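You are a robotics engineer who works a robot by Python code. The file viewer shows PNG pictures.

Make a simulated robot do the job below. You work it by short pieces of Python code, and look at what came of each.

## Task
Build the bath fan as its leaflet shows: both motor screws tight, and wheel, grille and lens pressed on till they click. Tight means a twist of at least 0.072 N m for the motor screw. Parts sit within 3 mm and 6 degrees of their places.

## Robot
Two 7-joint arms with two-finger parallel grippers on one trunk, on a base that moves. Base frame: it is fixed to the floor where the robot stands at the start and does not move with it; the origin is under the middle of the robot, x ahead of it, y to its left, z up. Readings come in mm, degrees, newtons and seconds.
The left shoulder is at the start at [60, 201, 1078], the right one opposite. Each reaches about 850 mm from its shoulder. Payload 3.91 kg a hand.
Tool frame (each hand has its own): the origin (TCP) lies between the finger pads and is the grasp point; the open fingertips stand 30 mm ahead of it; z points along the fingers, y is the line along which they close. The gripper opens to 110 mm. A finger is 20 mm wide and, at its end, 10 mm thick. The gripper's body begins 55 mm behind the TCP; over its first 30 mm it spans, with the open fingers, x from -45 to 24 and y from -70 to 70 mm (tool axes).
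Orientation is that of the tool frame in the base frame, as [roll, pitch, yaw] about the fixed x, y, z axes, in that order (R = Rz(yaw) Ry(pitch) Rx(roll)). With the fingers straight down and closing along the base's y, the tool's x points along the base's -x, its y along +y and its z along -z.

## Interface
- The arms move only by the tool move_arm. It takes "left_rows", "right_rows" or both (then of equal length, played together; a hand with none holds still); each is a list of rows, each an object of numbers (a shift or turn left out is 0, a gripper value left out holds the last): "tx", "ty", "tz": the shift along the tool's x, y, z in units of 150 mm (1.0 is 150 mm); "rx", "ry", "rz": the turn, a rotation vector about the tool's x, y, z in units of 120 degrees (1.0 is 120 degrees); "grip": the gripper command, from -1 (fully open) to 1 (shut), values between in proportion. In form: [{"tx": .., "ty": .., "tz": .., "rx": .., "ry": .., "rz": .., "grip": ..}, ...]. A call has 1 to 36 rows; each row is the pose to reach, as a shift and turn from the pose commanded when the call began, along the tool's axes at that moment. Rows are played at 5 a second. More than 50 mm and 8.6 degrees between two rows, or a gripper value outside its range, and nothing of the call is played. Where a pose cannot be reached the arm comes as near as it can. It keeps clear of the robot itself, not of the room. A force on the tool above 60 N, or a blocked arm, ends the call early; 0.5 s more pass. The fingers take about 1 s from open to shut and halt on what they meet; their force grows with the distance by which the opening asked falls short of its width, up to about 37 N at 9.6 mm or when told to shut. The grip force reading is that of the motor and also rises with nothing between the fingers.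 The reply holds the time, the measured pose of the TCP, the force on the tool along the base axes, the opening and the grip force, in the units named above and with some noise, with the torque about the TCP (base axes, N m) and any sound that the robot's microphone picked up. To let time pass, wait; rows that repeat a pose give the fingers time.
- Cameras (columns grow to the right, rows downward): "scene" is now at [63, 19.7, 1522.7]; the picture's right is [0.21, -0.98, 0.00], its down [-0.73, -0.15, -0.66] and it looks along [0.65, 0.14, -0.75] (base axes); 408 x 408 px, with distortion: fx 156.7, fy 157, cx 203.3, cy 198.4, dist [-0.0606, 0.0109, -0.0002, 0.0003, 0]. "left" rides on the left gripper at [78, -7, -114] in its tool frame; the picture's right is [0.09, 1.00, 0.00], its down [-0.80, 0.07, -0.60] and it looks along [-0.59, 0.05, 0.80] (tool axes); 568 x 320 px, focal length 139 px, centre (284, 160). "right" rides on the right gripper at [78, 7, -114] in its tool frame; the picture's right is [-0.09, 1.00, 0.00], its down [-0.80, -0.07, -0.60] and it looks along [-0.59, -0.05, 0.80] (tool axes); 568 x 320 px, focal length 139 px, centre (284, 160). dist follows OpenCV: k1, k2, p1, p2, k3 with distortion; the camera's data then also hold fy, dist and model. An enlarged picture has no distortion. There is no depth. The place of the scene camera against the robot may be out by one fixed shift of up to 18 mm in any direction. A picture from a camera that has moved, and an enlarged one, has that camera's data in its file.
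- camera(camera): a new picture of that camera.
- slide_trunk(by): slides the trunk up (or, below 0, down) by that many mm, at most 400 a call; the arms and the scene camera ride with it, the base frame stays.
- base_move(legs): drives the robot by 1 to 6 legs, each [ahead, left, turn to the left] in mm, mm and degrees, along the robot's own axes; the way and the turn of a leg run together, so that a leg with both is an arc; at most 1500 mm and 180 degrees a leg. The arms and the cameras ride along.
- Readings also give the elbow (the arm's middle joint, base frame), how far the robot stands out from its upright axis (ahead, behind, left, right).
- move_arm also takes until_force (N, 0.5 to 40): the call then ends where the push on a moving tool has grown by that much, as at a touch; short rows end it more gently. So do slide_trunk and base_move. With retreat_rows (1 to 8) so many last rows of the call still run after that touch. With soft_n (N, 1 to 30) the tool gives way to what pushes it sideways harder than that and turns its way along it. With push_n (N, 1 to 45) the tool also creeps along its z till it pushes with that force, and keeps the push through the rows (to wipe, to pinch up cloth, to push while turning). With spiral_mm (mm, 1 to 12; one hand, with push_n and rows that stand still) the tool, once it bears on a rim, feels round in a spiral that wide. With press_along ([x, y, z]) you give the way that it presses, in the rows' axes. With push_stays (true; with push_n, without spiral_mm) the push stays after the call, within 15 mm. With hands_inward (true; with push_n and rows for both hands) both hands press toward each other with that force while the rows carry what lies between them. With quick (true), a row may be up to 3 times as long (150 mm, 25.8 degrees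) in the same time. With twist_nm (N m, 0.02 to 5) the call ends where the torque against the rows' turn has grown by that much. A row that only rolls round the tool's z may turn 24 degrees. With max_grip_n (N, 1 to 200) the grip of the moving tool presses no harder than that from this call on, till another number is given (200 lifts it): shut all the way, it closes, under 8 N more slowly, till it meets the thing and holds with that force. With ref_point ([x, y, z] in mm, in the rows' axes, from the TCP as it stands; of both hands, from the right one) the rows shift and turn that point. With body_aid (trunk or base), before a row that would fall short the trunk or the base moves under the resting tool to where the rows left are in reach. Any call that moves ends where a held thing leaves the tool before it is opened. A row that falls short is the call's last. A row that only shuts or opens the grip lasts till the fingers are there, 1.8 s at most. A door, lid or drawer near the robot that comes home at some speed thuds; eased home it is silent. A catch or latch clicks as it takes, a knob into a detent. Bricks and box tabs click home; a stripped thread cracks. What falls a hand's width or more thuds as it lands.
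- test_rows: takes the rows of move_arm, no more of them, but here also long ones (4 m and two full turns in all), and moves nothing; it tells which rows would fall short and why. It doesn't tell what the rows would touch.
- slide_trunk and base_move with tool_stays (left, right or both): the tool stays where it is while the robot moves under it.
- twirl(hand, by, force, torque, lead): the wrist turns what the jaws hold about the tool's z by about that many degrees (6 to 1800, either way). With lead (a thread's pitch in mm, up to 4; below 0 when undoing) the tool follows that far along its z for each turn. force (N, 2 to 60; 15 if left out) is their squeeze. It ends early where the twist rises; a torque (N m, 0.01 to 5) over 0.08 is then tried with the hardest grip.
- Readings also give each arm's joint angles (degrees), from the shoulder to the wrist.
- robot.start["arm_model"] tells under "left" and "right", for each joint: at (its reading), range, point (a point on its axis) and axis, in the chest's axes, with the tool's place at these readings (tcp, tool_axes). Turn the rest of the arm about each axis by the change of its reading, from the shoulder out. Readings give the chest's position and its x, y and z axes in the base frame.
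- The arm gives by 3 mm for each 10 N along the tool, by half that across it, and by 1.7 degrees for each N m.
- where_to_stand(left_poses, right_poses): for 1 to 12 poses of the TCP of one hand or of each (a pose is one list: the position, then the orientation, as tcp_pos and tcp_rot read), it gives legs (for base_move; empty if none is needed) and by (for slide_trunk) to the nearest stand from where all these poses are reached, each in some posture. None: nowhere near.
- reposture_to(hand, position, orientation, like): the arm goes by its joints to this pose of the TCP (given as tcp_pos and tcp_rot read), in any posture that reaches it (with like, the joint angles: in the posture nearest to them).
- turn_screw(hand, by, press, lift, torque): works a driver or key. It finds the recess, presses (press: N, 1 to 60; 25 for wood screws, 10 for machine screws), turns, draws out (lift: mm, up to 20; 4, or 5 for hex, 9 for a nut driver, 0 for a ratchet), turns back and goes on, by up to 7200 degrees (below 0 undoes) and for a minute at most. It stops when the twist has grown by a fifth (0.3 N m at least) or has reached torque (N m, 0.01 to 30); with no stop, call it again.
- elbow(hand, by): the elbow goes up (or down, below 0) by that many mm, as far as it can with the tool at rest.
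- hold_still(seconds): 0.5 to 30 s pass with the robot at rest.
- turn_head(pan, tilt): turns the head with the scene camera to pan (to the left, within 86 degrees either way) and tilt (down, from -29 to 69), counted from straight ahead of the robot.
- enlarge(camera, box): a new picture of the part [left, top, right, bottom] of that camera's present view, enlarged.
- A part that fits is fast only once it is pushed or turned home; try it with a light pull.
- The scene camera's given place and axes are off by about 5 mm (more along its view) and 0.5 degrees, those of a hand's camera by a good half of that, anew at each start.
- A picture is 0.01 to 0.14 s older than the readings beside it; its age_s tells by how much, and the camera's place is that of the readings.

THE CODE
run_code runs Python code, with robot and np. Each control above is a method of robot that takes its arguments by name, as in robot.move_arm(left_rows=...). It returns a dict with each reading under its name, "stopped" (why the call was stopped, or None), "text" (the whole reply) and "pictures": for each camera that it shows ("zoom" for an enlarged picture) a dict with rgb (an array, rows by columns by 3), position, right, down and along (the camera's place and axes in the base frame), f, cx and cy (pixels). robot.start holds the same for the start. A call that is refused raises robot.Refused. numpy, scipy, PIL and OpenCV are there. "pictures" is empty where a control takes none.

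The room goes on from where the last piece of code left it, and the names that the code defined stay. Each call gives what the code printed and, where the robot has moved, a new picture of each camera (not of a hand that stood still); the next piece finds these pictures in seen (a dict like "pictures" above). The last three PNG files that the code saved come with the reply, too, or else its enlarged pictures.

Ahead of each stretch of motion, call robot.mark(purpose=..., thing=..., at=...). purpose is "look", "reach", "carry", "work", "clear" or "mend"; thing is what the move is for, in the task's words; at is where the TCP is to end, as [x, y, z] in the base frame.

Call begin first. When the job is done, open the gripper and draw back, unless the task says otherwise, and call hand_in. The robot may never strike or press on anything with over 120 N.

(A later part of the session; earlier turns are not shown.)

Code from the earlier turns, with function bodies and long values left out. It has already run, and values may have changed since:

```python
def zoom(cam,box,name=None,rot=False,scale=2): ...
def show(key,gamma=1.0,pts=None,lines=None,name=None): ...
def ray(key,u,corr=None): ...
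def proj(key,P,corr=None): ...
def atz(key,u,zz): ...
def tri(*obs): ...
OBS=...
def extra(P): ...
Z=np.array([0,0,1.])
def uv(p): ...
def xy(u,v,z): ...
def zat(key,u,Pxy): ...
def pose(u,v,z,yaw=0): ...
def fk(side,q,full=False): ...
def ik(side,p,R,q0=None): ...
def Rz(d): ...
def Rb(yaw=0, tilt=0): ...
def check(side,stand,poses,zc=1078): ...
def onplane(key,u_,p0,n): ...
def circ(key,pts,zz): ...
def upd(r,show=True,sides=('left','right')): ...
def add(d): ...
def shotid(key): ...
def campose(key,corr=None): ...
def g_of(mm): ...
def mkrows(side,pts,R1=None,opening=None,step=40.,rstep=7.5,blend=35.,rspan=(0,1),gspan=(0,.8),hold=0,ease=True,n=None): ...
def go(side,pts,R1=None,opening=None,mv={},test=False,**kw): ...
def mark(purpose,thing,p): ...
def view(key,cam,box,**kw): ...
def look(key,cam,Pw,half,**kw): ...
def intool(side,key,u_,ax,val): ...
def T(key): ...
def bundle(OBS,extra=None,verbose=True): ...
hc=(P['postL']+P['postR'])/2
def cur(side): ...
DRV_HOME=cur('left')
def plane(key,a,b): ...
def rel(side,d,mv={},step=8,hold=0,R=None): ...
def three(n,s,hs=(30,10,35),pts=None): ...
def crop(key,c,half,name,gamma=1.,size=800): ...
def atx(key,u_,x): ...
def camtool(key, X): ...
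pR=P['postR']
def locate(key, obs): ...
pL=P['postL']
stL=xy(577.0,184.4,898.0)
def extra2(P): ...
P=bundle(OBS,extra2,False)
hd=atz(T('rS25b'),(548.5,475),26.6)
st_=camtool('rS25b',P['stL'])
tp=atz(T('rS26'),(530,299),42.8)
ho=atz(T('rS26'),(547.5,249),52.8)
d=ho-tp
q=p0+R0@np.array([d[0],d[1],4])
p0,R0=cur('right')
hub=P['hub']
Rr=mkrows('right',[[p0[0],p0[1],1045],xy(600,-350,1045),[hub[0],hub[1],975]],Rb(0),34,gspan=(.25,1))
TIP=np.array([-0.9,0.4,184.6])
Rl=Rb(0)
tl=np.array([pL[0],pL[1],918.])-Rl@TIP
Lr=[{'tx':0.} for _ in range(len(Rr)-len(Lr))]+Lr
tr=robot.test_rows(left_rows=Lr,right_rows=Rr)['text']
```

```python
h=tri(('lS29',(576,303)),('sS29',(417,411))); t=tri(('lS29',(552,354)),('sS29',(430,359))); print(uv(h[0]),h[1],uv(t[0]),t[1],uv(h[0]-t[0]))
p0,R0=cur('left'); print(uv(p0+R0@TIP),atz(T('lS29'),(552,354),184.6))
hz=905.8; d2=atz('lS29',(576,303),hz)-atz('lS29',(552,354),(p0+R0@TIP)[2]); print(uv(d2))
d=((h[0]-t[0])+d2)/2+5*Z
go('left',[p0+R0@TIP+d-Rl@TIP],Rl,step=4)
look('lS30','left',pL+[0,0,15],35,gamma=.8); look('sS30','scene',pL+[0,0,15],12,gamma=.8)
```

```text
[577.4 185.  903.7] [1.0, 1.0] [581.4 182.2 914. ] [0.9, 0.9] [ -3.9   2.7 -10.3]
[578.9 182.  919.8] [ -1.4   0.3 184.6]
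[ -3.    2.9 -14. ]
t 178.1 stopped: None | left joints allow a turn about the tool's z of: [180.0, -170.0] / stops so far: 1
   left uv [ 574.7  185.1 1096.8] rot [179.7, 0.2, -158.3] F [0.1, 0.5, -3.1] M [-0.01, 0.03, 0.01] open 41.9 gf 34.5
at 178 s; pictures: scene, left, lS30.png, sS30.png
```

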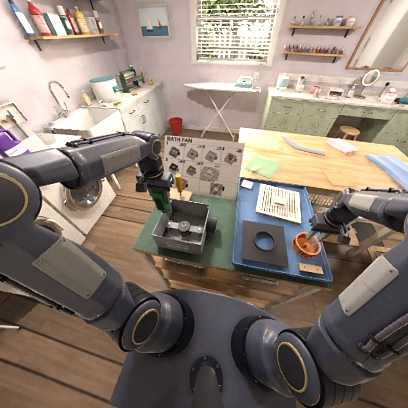

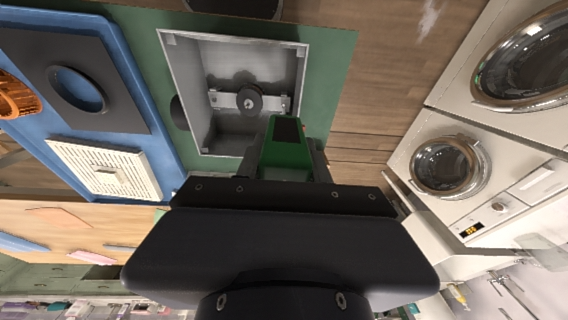

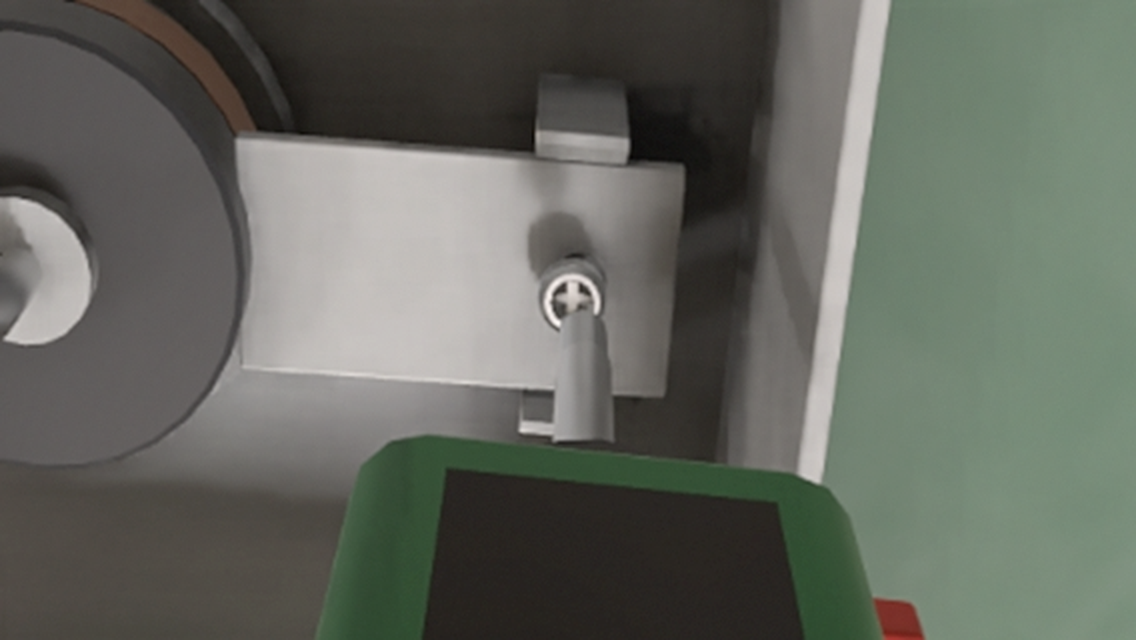

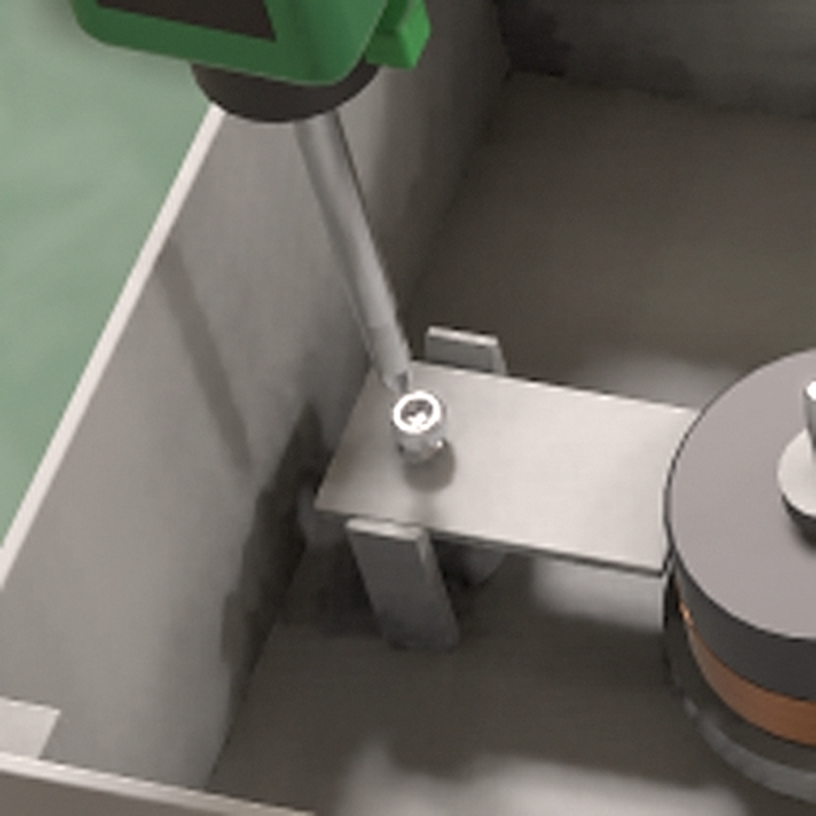

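```python
p0,R0=cur('left'); tz=(p0+R0@TIP)[2]
d1=atz('lS30',(572,300),905.8)-atz('lS30',(584,314),tz); d2=atz('sS30',(417,411),905.8)-atz('sS30',(406,396),tz); print(tz,uv(d1),uv(d2))
d=(2*d1+d2)/3; q=p0+np.array([d[0],d[1],-2.5])
mark('work','second motor screw',q-12*Z)
go('left',[q,q-10*Z],None,step=2.0,blend=1,ease=False,mv=dict(until_force=3))
look('lS31','left',pL+[0,0,15],35,gamma=.8); look('sS31','scene',pL+[0,0,15],12,gamma=.8)
```

```text
911.8857807422687 [ 0.  -1.6 -6.1] [ 1.1 -0.4 -6.1]
t 180.0 stopped: stopped in row 7 (left hand): the force on the tool changed by as much as was asked; the commanded pose now lies on the row's line, as far along as the tool got | left joints allow a turn about the tool's z of: [180.0, -170.0] / stops so far: 1 / stopped in row 7 (left hand): the force on the tool changed by as much as was asked; the commanded pose now lies on the row's line, as far along as the tool got
   left uv [ 574.1  182.2 1087.8] rot [179.7, 0.2, -158.3] F [0.2, 0.4, -4.2] M [0.02, 0.0, 0.0] open 42.3 gf 34.3
at 180 s; pictures: scene, left, lS31.png, sS31.png
```

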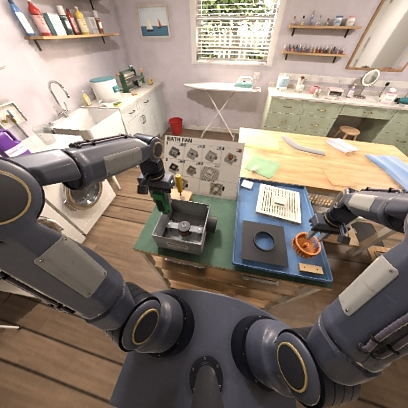

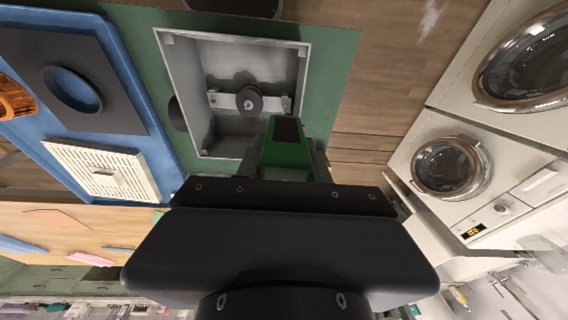

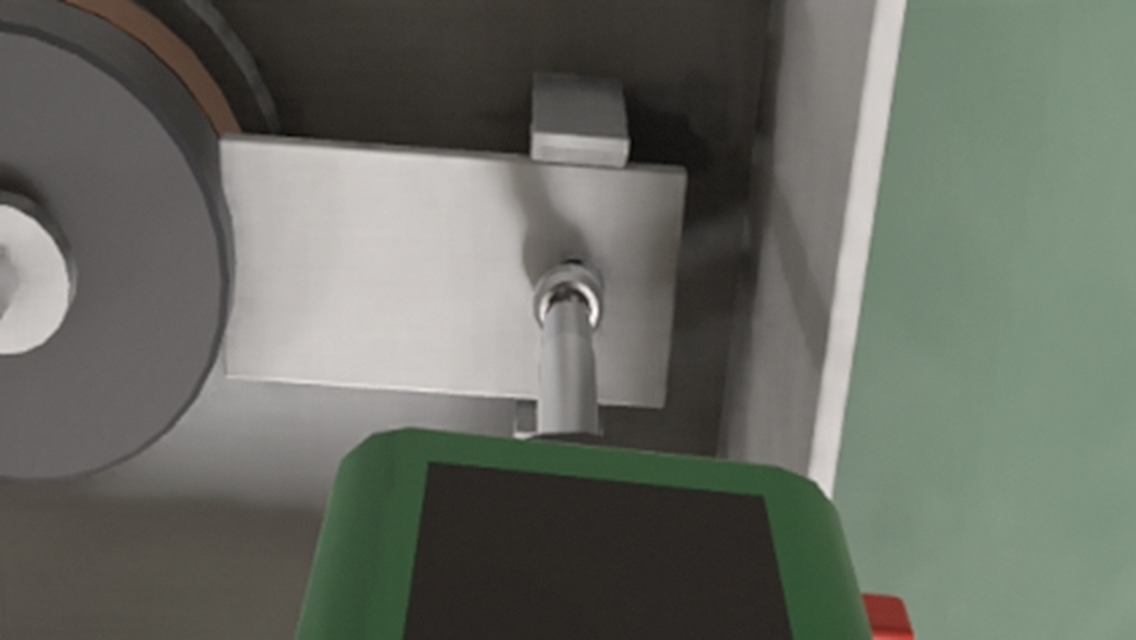

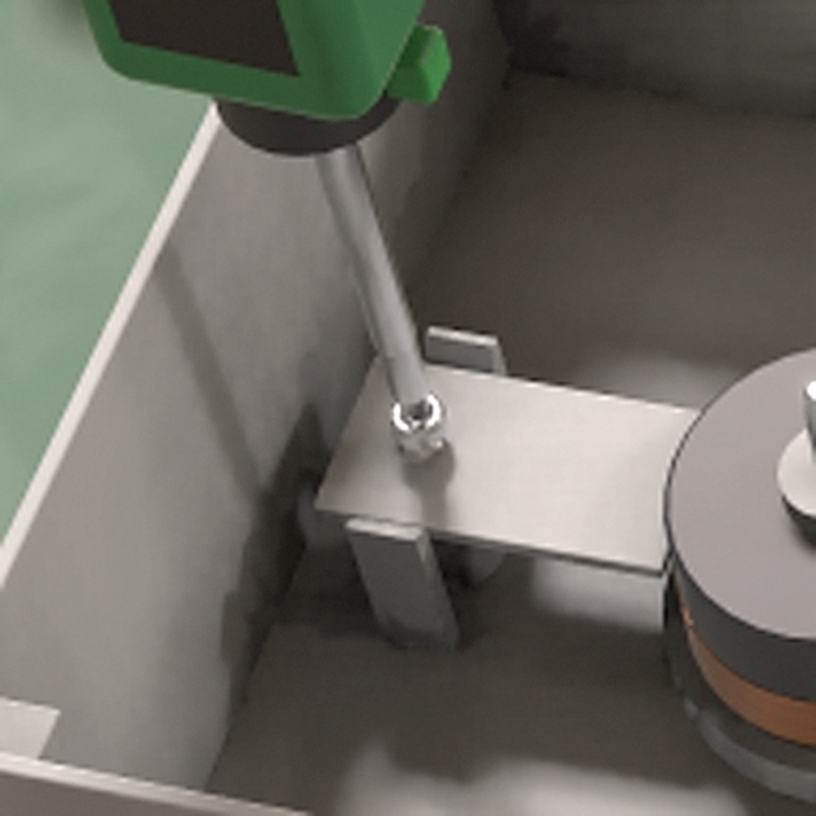

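```python
r=upd(robot.move_arm(left_rows=[{'tz':0.}]*10,push_n=15),sides=('left',))
look('lS32','left',pL+[0,0,15],35,gamma=.8); look('sS32','scene',pL+[0,0,15],12,gamma=.8)
```

```text
t 182.5 stopped: None | left joints allow a turn about the tool's z of: [180.0, -170.0] / stops so far: 1
   left uv [ 574.8  182.9 1085.6] rot [179.7, 0.1, -158.3] F [-2.1, -0.3, 10.7] M [-0.07, 0.24, 0.0] open 42.3 gf 34.4
at 183 s; pictures: scene, left, lS32.png, sS32.png
```

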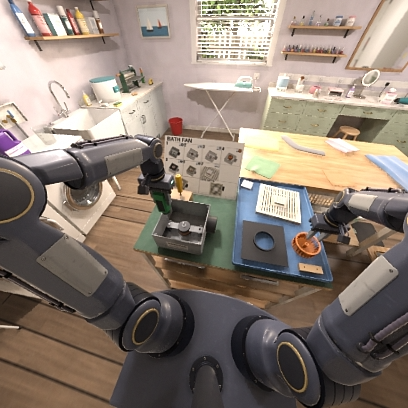

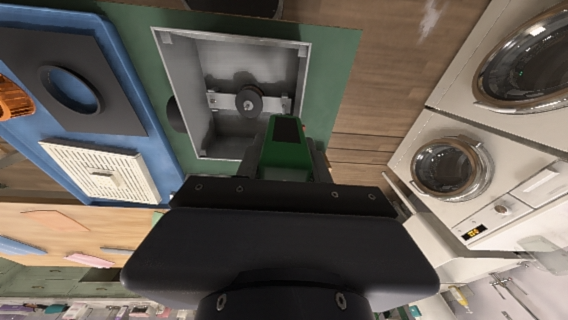

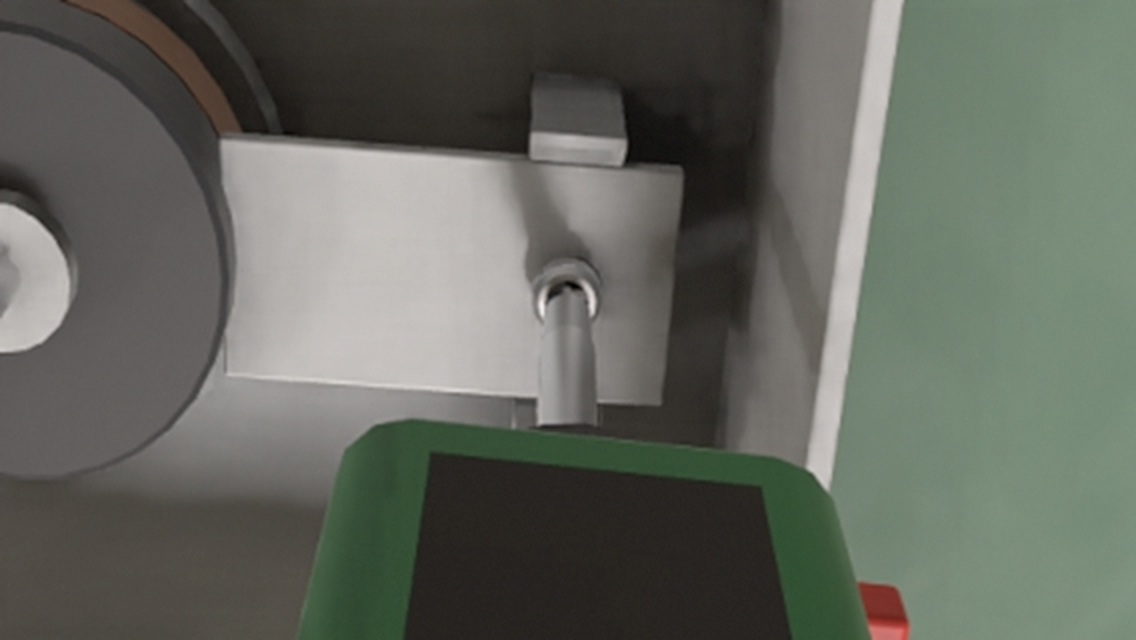

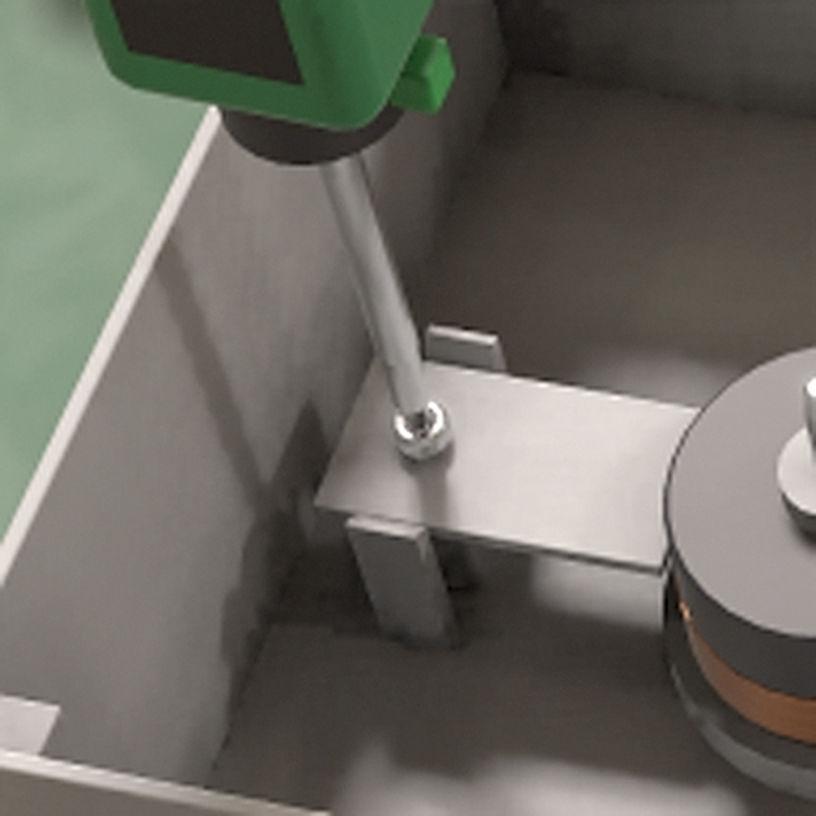

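```python
r=upd(robot.move_arm(left_rows=[{'tz':0.}]*10,push_n=15),sides=('left',))
look('lS33','left',pL+[0,0,15],35,gamma=.8); look('sS33','scene',pL+[0,0,15],12,gamma=.8)
```

```text
t 188.0 stopped: None | left joints allow a turn about the tool's z of: [180.0, -170.0] / heard: click / stops so far: 1
   left uv [ 575.5  182.4 1082.3] rot [179.7, 0.1, -157.3] F [-0.7, 0.6, 11.2] M [-0.07, 0.13, 0.53] open 41.9 gf 33.3
at 188 s; pictures: scene, lS33.png, sS33.png
```

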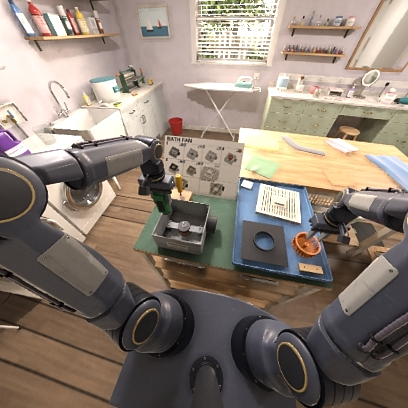

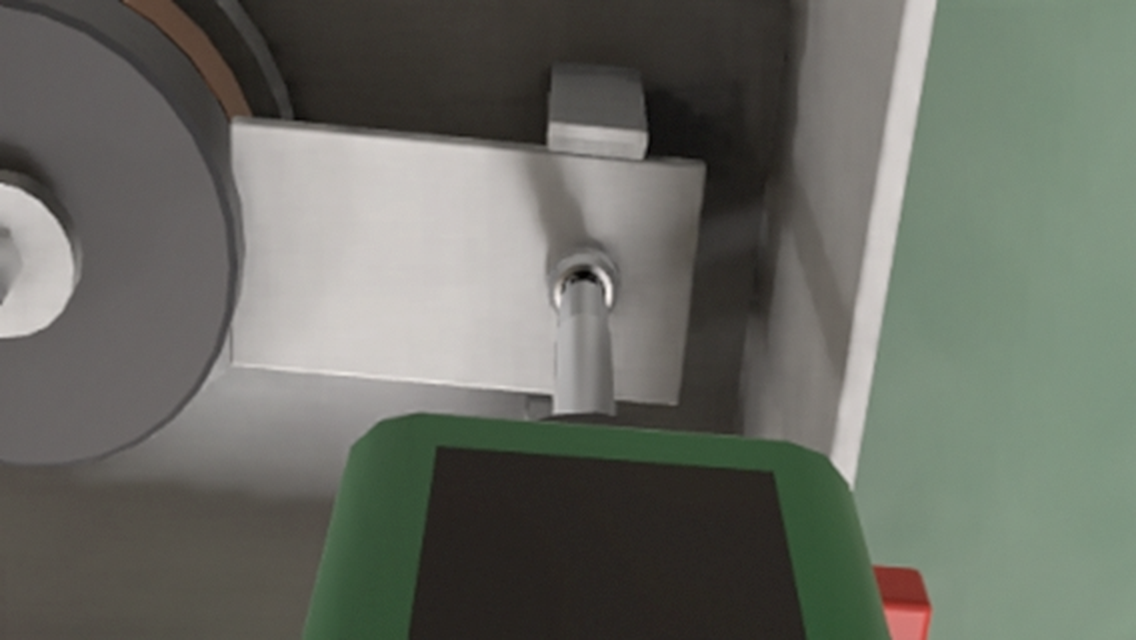

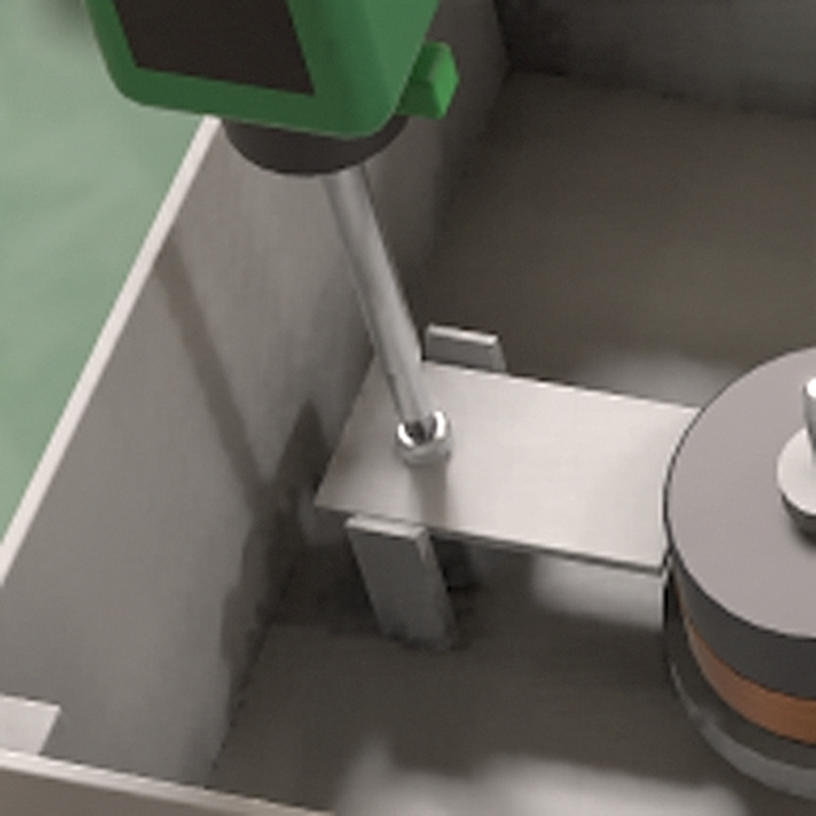

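```python
p0,R0=cur('left'); d=P['postR']-P['postL']; d[2]=0
mark('reach','first motor screw with the driver',p0+d+8*Z)
# the hand is wound 1 degree by the twist; rows count from the commanded pose
Rc=Rz(-1.0)@R0
rows=mkrows('left',[p0+70*Z,p0+Rz(1.0)@d+70*Z,p0+Rz(1.0)@d+21*Z],None,step=25,blend=30)
upd(robot.move_arm(left_rows=rows),sides=('left',))
look('lS34','left',pR+[0,0,15],35,gamma=.8); look('sS34','scene',pR+[0,0,15],12,gamma=.8); look('lS34b','left',pL+[0,0,5],35,gamma=.8)
```

```text
t 191.6 stopped: None | left joints allow a turn about the tool's z of: [210.0, -150.0] / stops so far: 1
   left uv [ 573.5   39.3 1097.9] rot [179.7, 0.3, -158.3] F [-0.4, 0.4, -3.5] M [-0.01, 0.02, 0.04] open 41.9 gf 33.0
at 192 s; pictures: scene, left, lS34.png, sS34.png, lS34b.png
```

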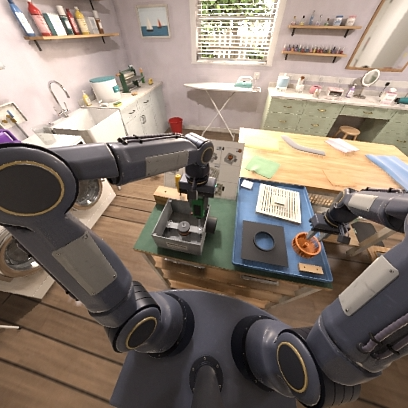

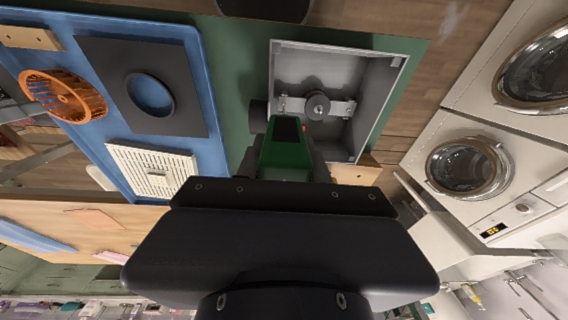

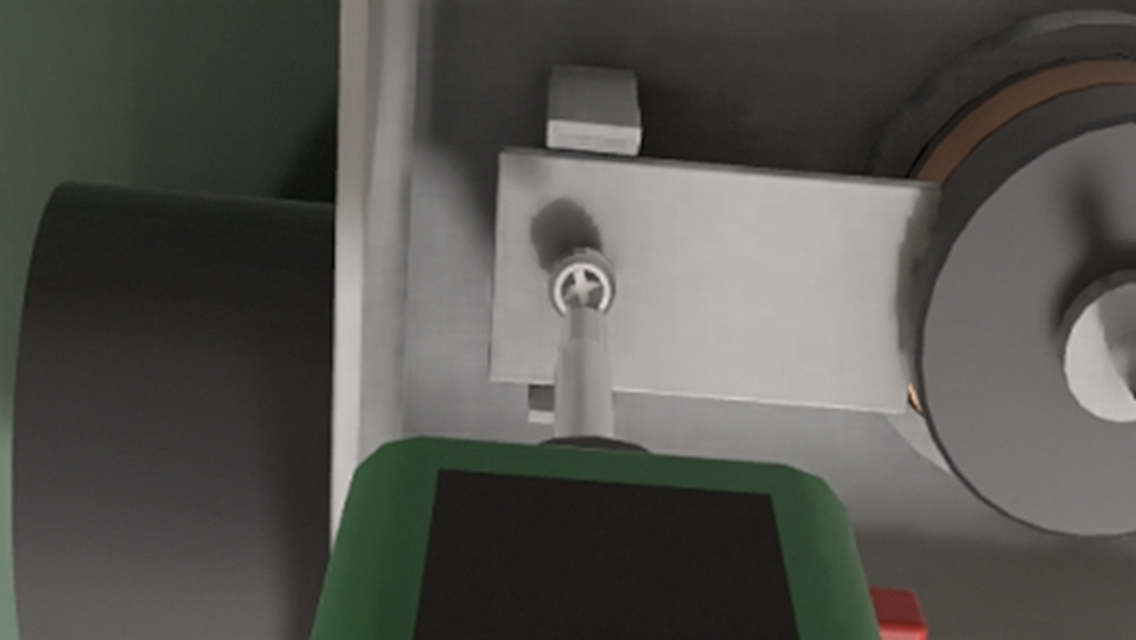

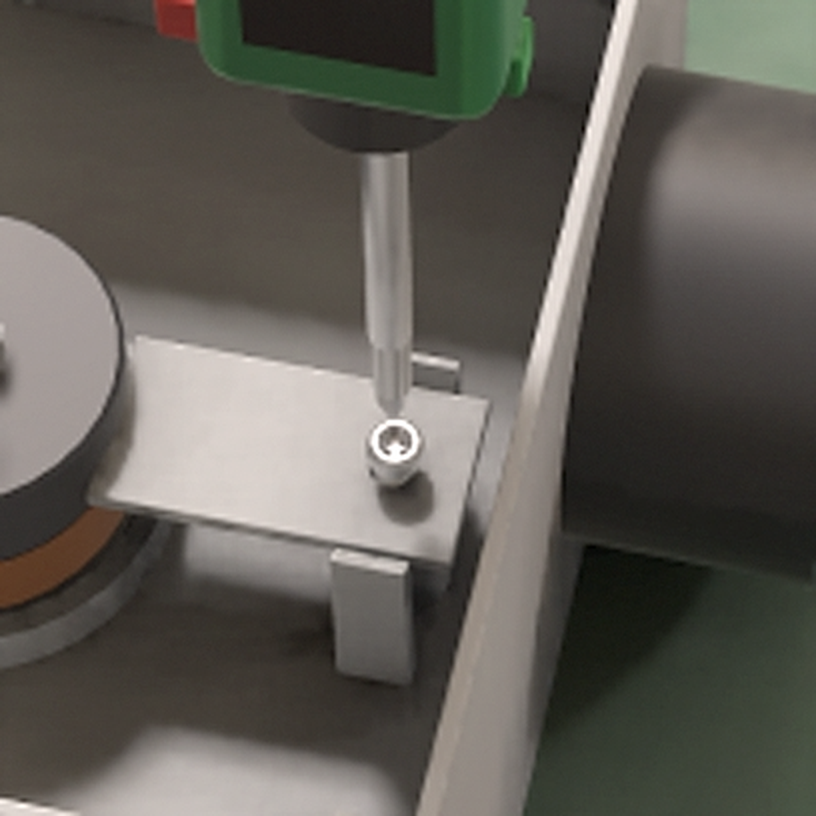

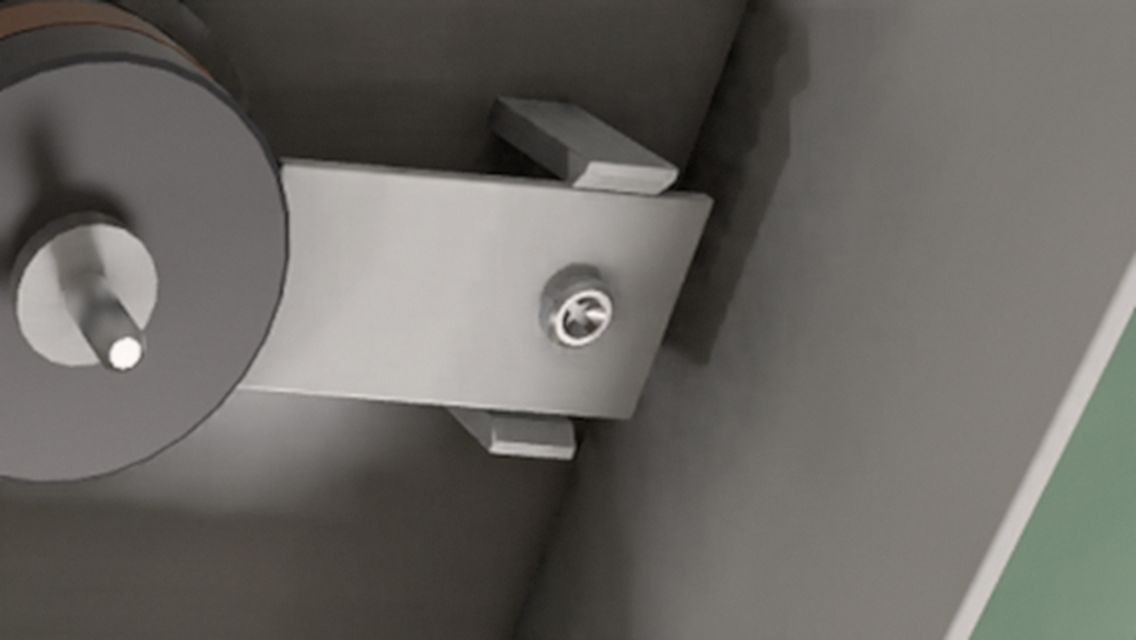

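```python
p0,R0=cur('left'); tz=(p0+R0@TIP)[2]
d1=atz('lS34',(582,289),905.8)-atz('lS34',(586,309),tz); d2=atz('sS34',(394.5,440),905.8)-atz('sS34',(393,418),tz); print(tz,uv(d1),uv(d2))
d=(2*d1+d2)/3; q=p0+np.array([d[0],d[1],-2.5])
mark('work','first motor screw',q-13*Z)
go('left',[q,q-10*Z],None,step=2.0,blend=1,ease=False,mv=dict(until_force=3))
look('lS35','left',pR+[0,0,15],35,gamma=.8)
if cur('left')[0][2]<1089.5:
    r=upd(robot.move_arm(left_rows=[{'tz':0.}]*24,push_n=15),sides=('left',))
    look('lS36','left',pR+[0,0,15],35,gamma=.8); look('sS36','scene',pR+[0,0,15],12,gamma=.8)
```

```text
913.9190548563267 [-0.3 -0.5 -8.1] [ 0.8  0.1 -8.1]
t 193.6 stopped: stopped in row 7 (left hand): the force on the tool changed by as much as was asked; the commanded pose now lies on the row's line, as far along as the tool got | left joints allow a turn about the tool's z of: [210.0, -150.0] / stops so far: 1 / stopped in row 7 (left hand): the force on the tool changed by as much as was asked; the commanded pose now lies on the row's line, as far along as the tool got
   left uv [ 575.    40.2 1087.9] rot [179.7, 0.3, -158.3] F [0.8, -0.1, -3.8] M [-0.04, 0.01, 0.01] open 41.9 gf 34.0
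t 198.5 stopped: None | left joints allow a turn about the tool's z of: [240.0, -150.0] / stops so far: 1
   left uv [ 575.    38.6 1082.5] rot [179.8, 0.1, -157.4] F [-2.4, 0.8, 12.7] M [-0.09, 0.22, 0.52] open 41.9 gf 33.5
at 199 s; pictures: scene, left, lS35.png, lS36.png, sS36.png
```

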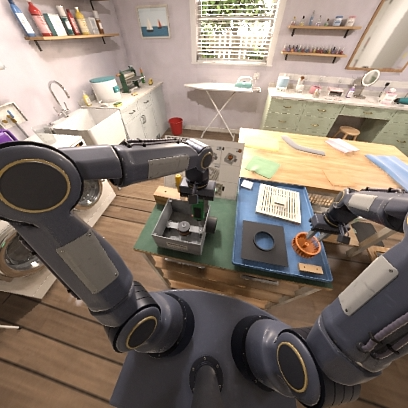

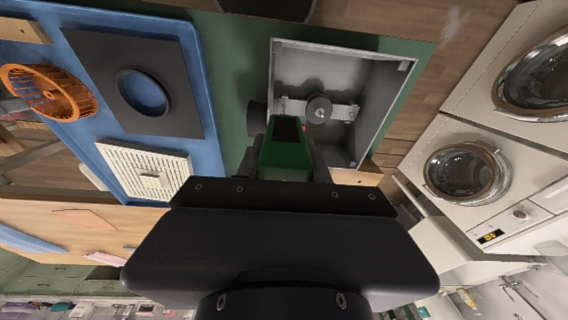

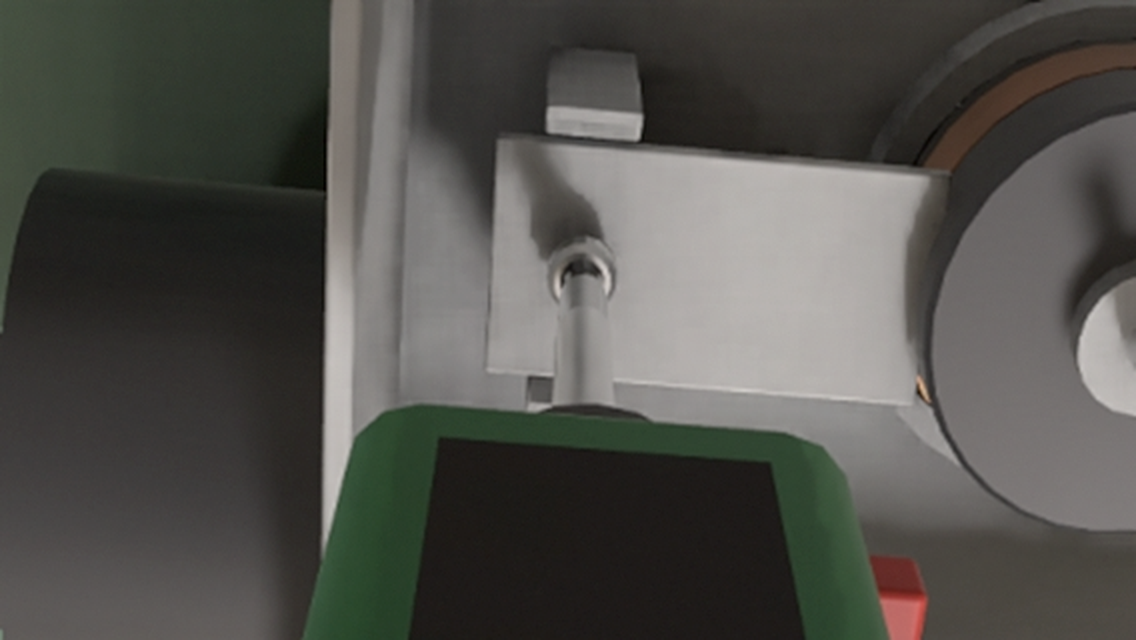

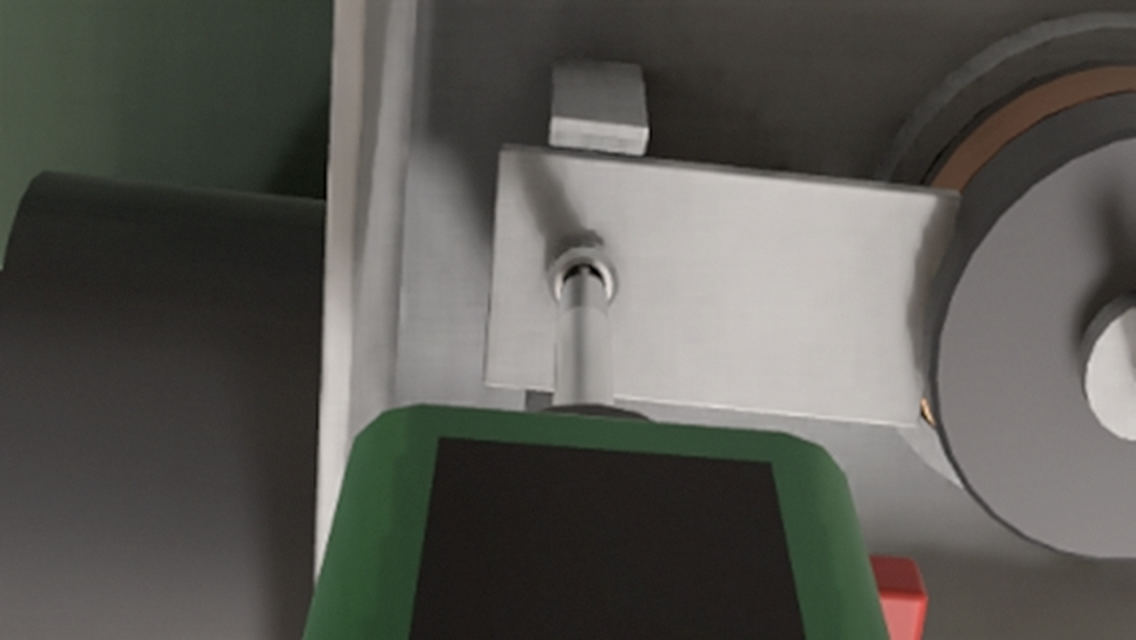

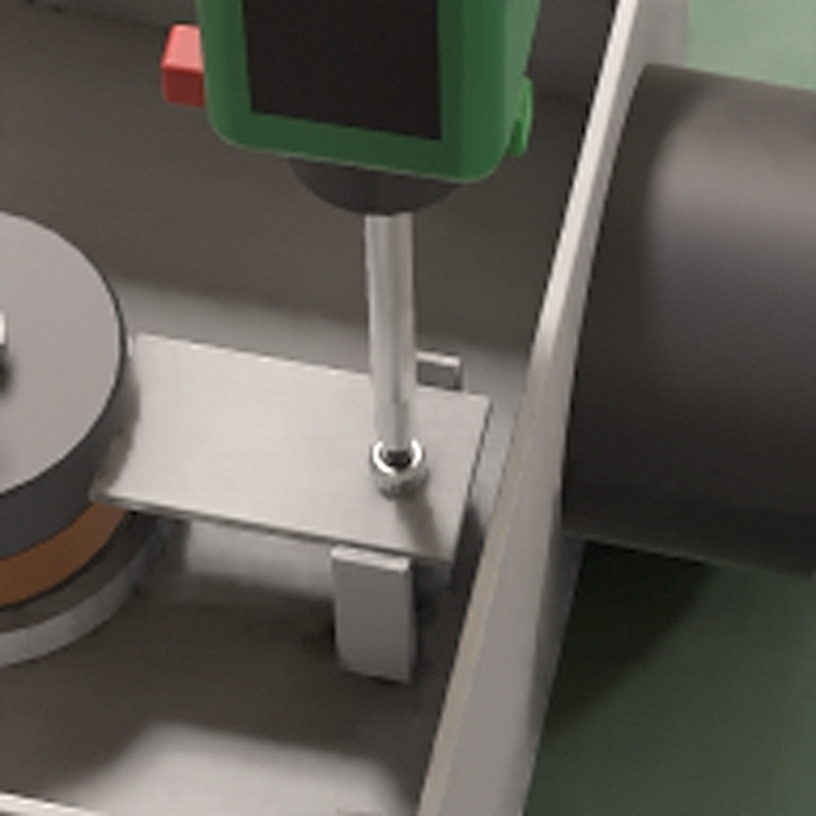

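```python
_cur=cur; OV={}
def cur(side): return OV[side] if side in OV else _cur(side)
p0,R0=cur('left'); OV['left']=(p0-4.8*Z,Rz(-0.9)@R0)
Rh=Rb(90); th=P['holeE']+14*Z-Rh@TIP
rows=mkrows('left',[[p0[0],p0[1],1190],xy(640,255,1190),[th[0],th[1],1165],th],Rh,rspan=(.15,.85),step=35); OV.clear()
tr=robot.test_rows(left_rows=rows)['text']; print(len(rows),tr)
if tr.startswith('every row'):
    mark('carry','electric driver back to its block',DRV_HOME[0])
    upd(robot.move_arm(left_rows=rows),sides=('left',))
    look('lS37','left',P['holeE']+[0,0,5],35); look('sS37','scene',P['holeE']+[0,0,15],12); look('sH37','scene',hc+[0,0,30],36)
```

```text
20 every row is in reach
t 203.3 stopped: None | left joints allow a turn about the tool's z of: [260.0, -100.0] / stops so far: 1
   left uv [ 743.1  260.7 1127.1] rot [-180.0, 0.5, -68.2] F [0.5, -1.0, -3.4] M [-0.01, 0.01, 0.0] open 41.9 gf 33.3
at 203 s; pictures: scene, left, lS37.png, sS37.png, sH37.png
```

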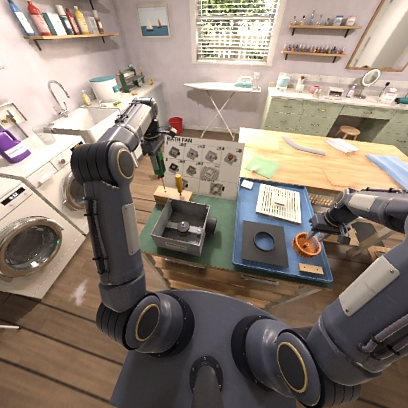

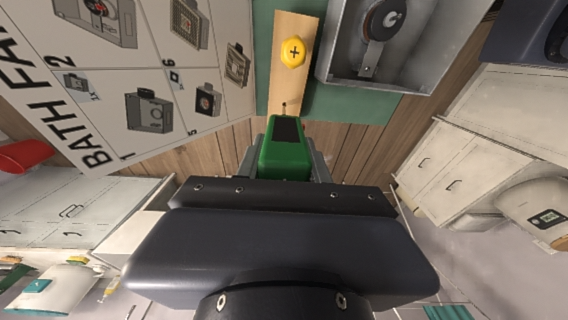

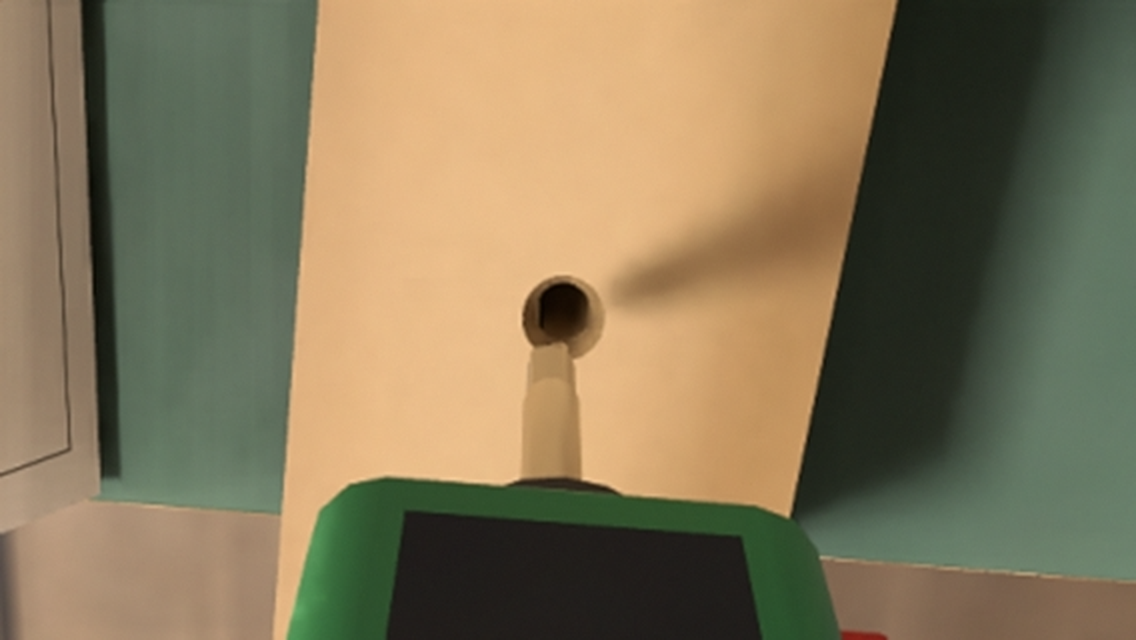

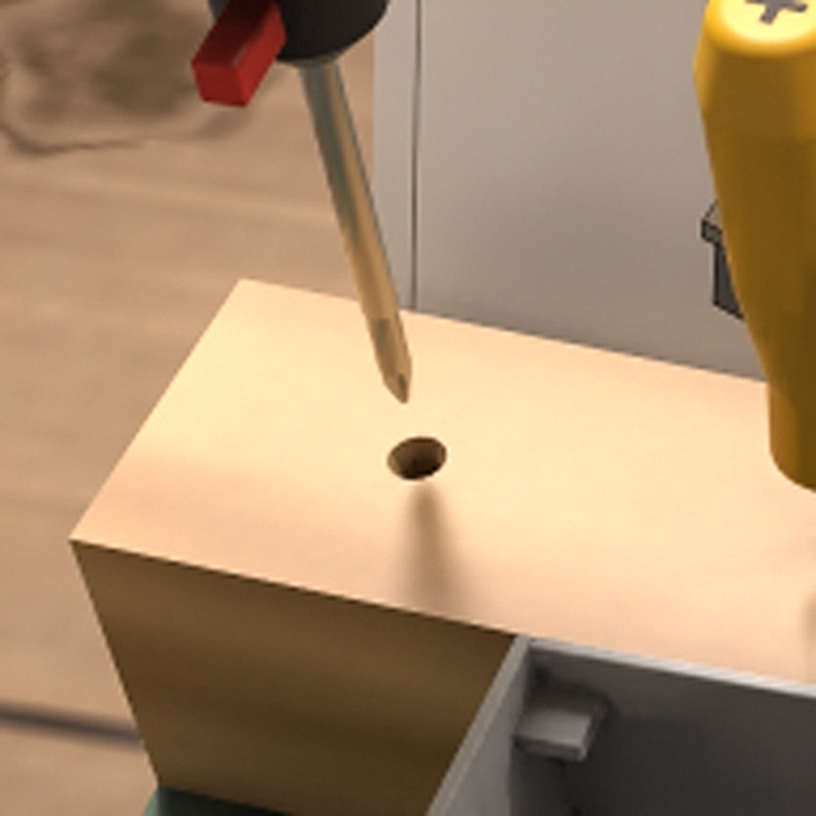

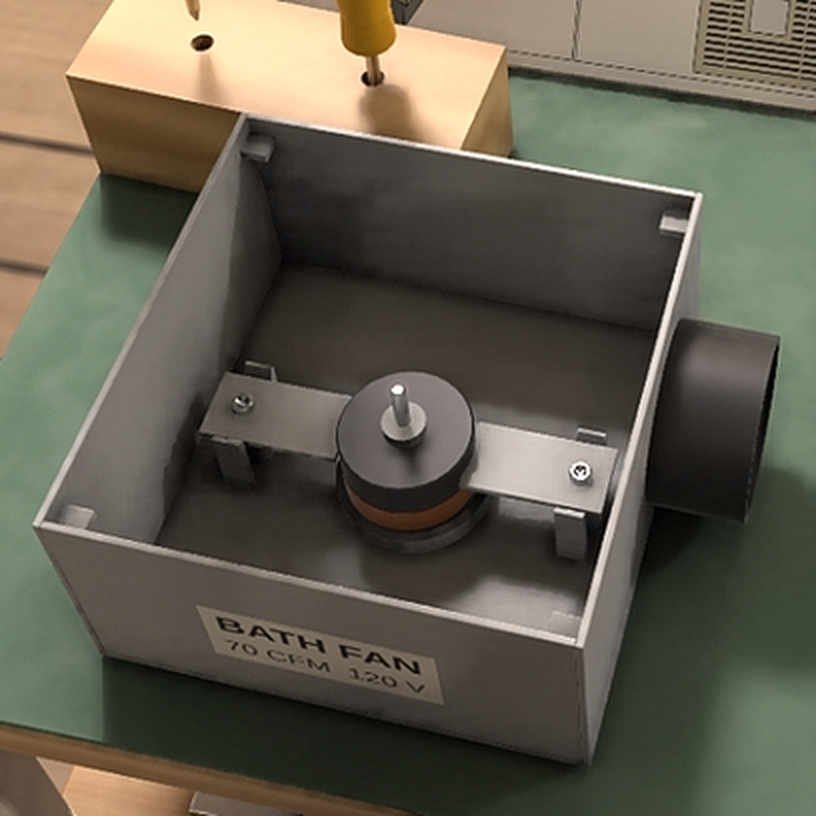

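```python
p0,R0=cur('left'); tz=(p0+R0@TIP)[2]; hz=P['holeE'][2]
d1=atz('lS37',(563.5,317),hz)-atz('lS37',(549,348),tz); d2=atz('sS37',(417,458),hz)-atz('sS37',(404,404),tz); print(tz,uv(d1),uv(d2))
d=(2*d1+d2)/3; q=p0+np.array([d[0],d[1],-8])
go('left',[q,[q[0],q[1],1046]],None,step=5,blend=3,ease=False,mv=dict(until_force=4))
look('sS38','scene',P['holeE']+[0,0,40],22)
```

```text
943.0633009980588 [ -1.9  -0.3 -13.4] [ -0.7  -0.1 -13.4]
t 207.5 stopped: stopped in row 17 (left hand): the force on the tool changed by as much as was asked; the commanded pose now lies on the row's line, as far along as the tool got | left joints allow a turn about the tool's z of: [270.0, -110.0] / stops so far: 1 / stopped in row 17 (left hand): the force on the tool changed by as much as was asked; the commanded pose now lies on the row's line, as far along as the tool got
   left uv [ 742.6  260.  1049.6] rot [179.8, 0.4, -68.3] F [0.4, 0.8, -3.3] M [0.02, 0.03, -0.02] open 41.9 gf 33.2
at 207 s; pictures: scene, left, sS38.png
```

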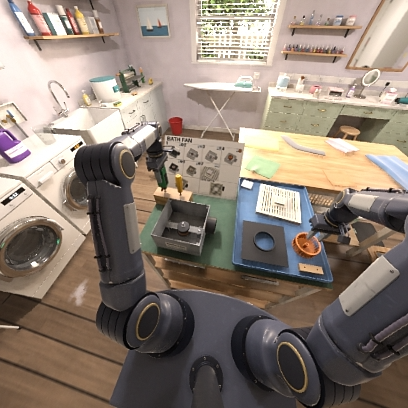

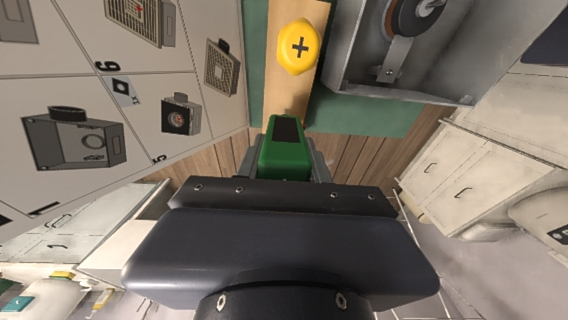

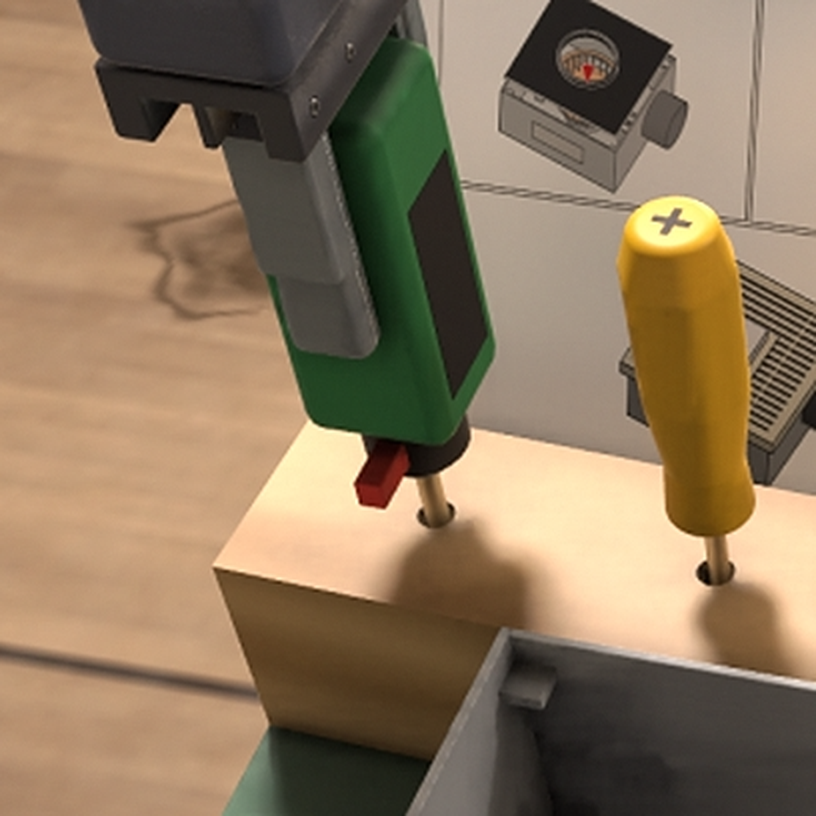

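```python
view('rW39','right',[222,78,348,165]); look('sW39','scene',hub,20); look('rP39','right',xy(588,-247,885),75,gamma=.7)
```

```text
at 207 s; pictures: rW39.png, sW39.png, rP39.png
```

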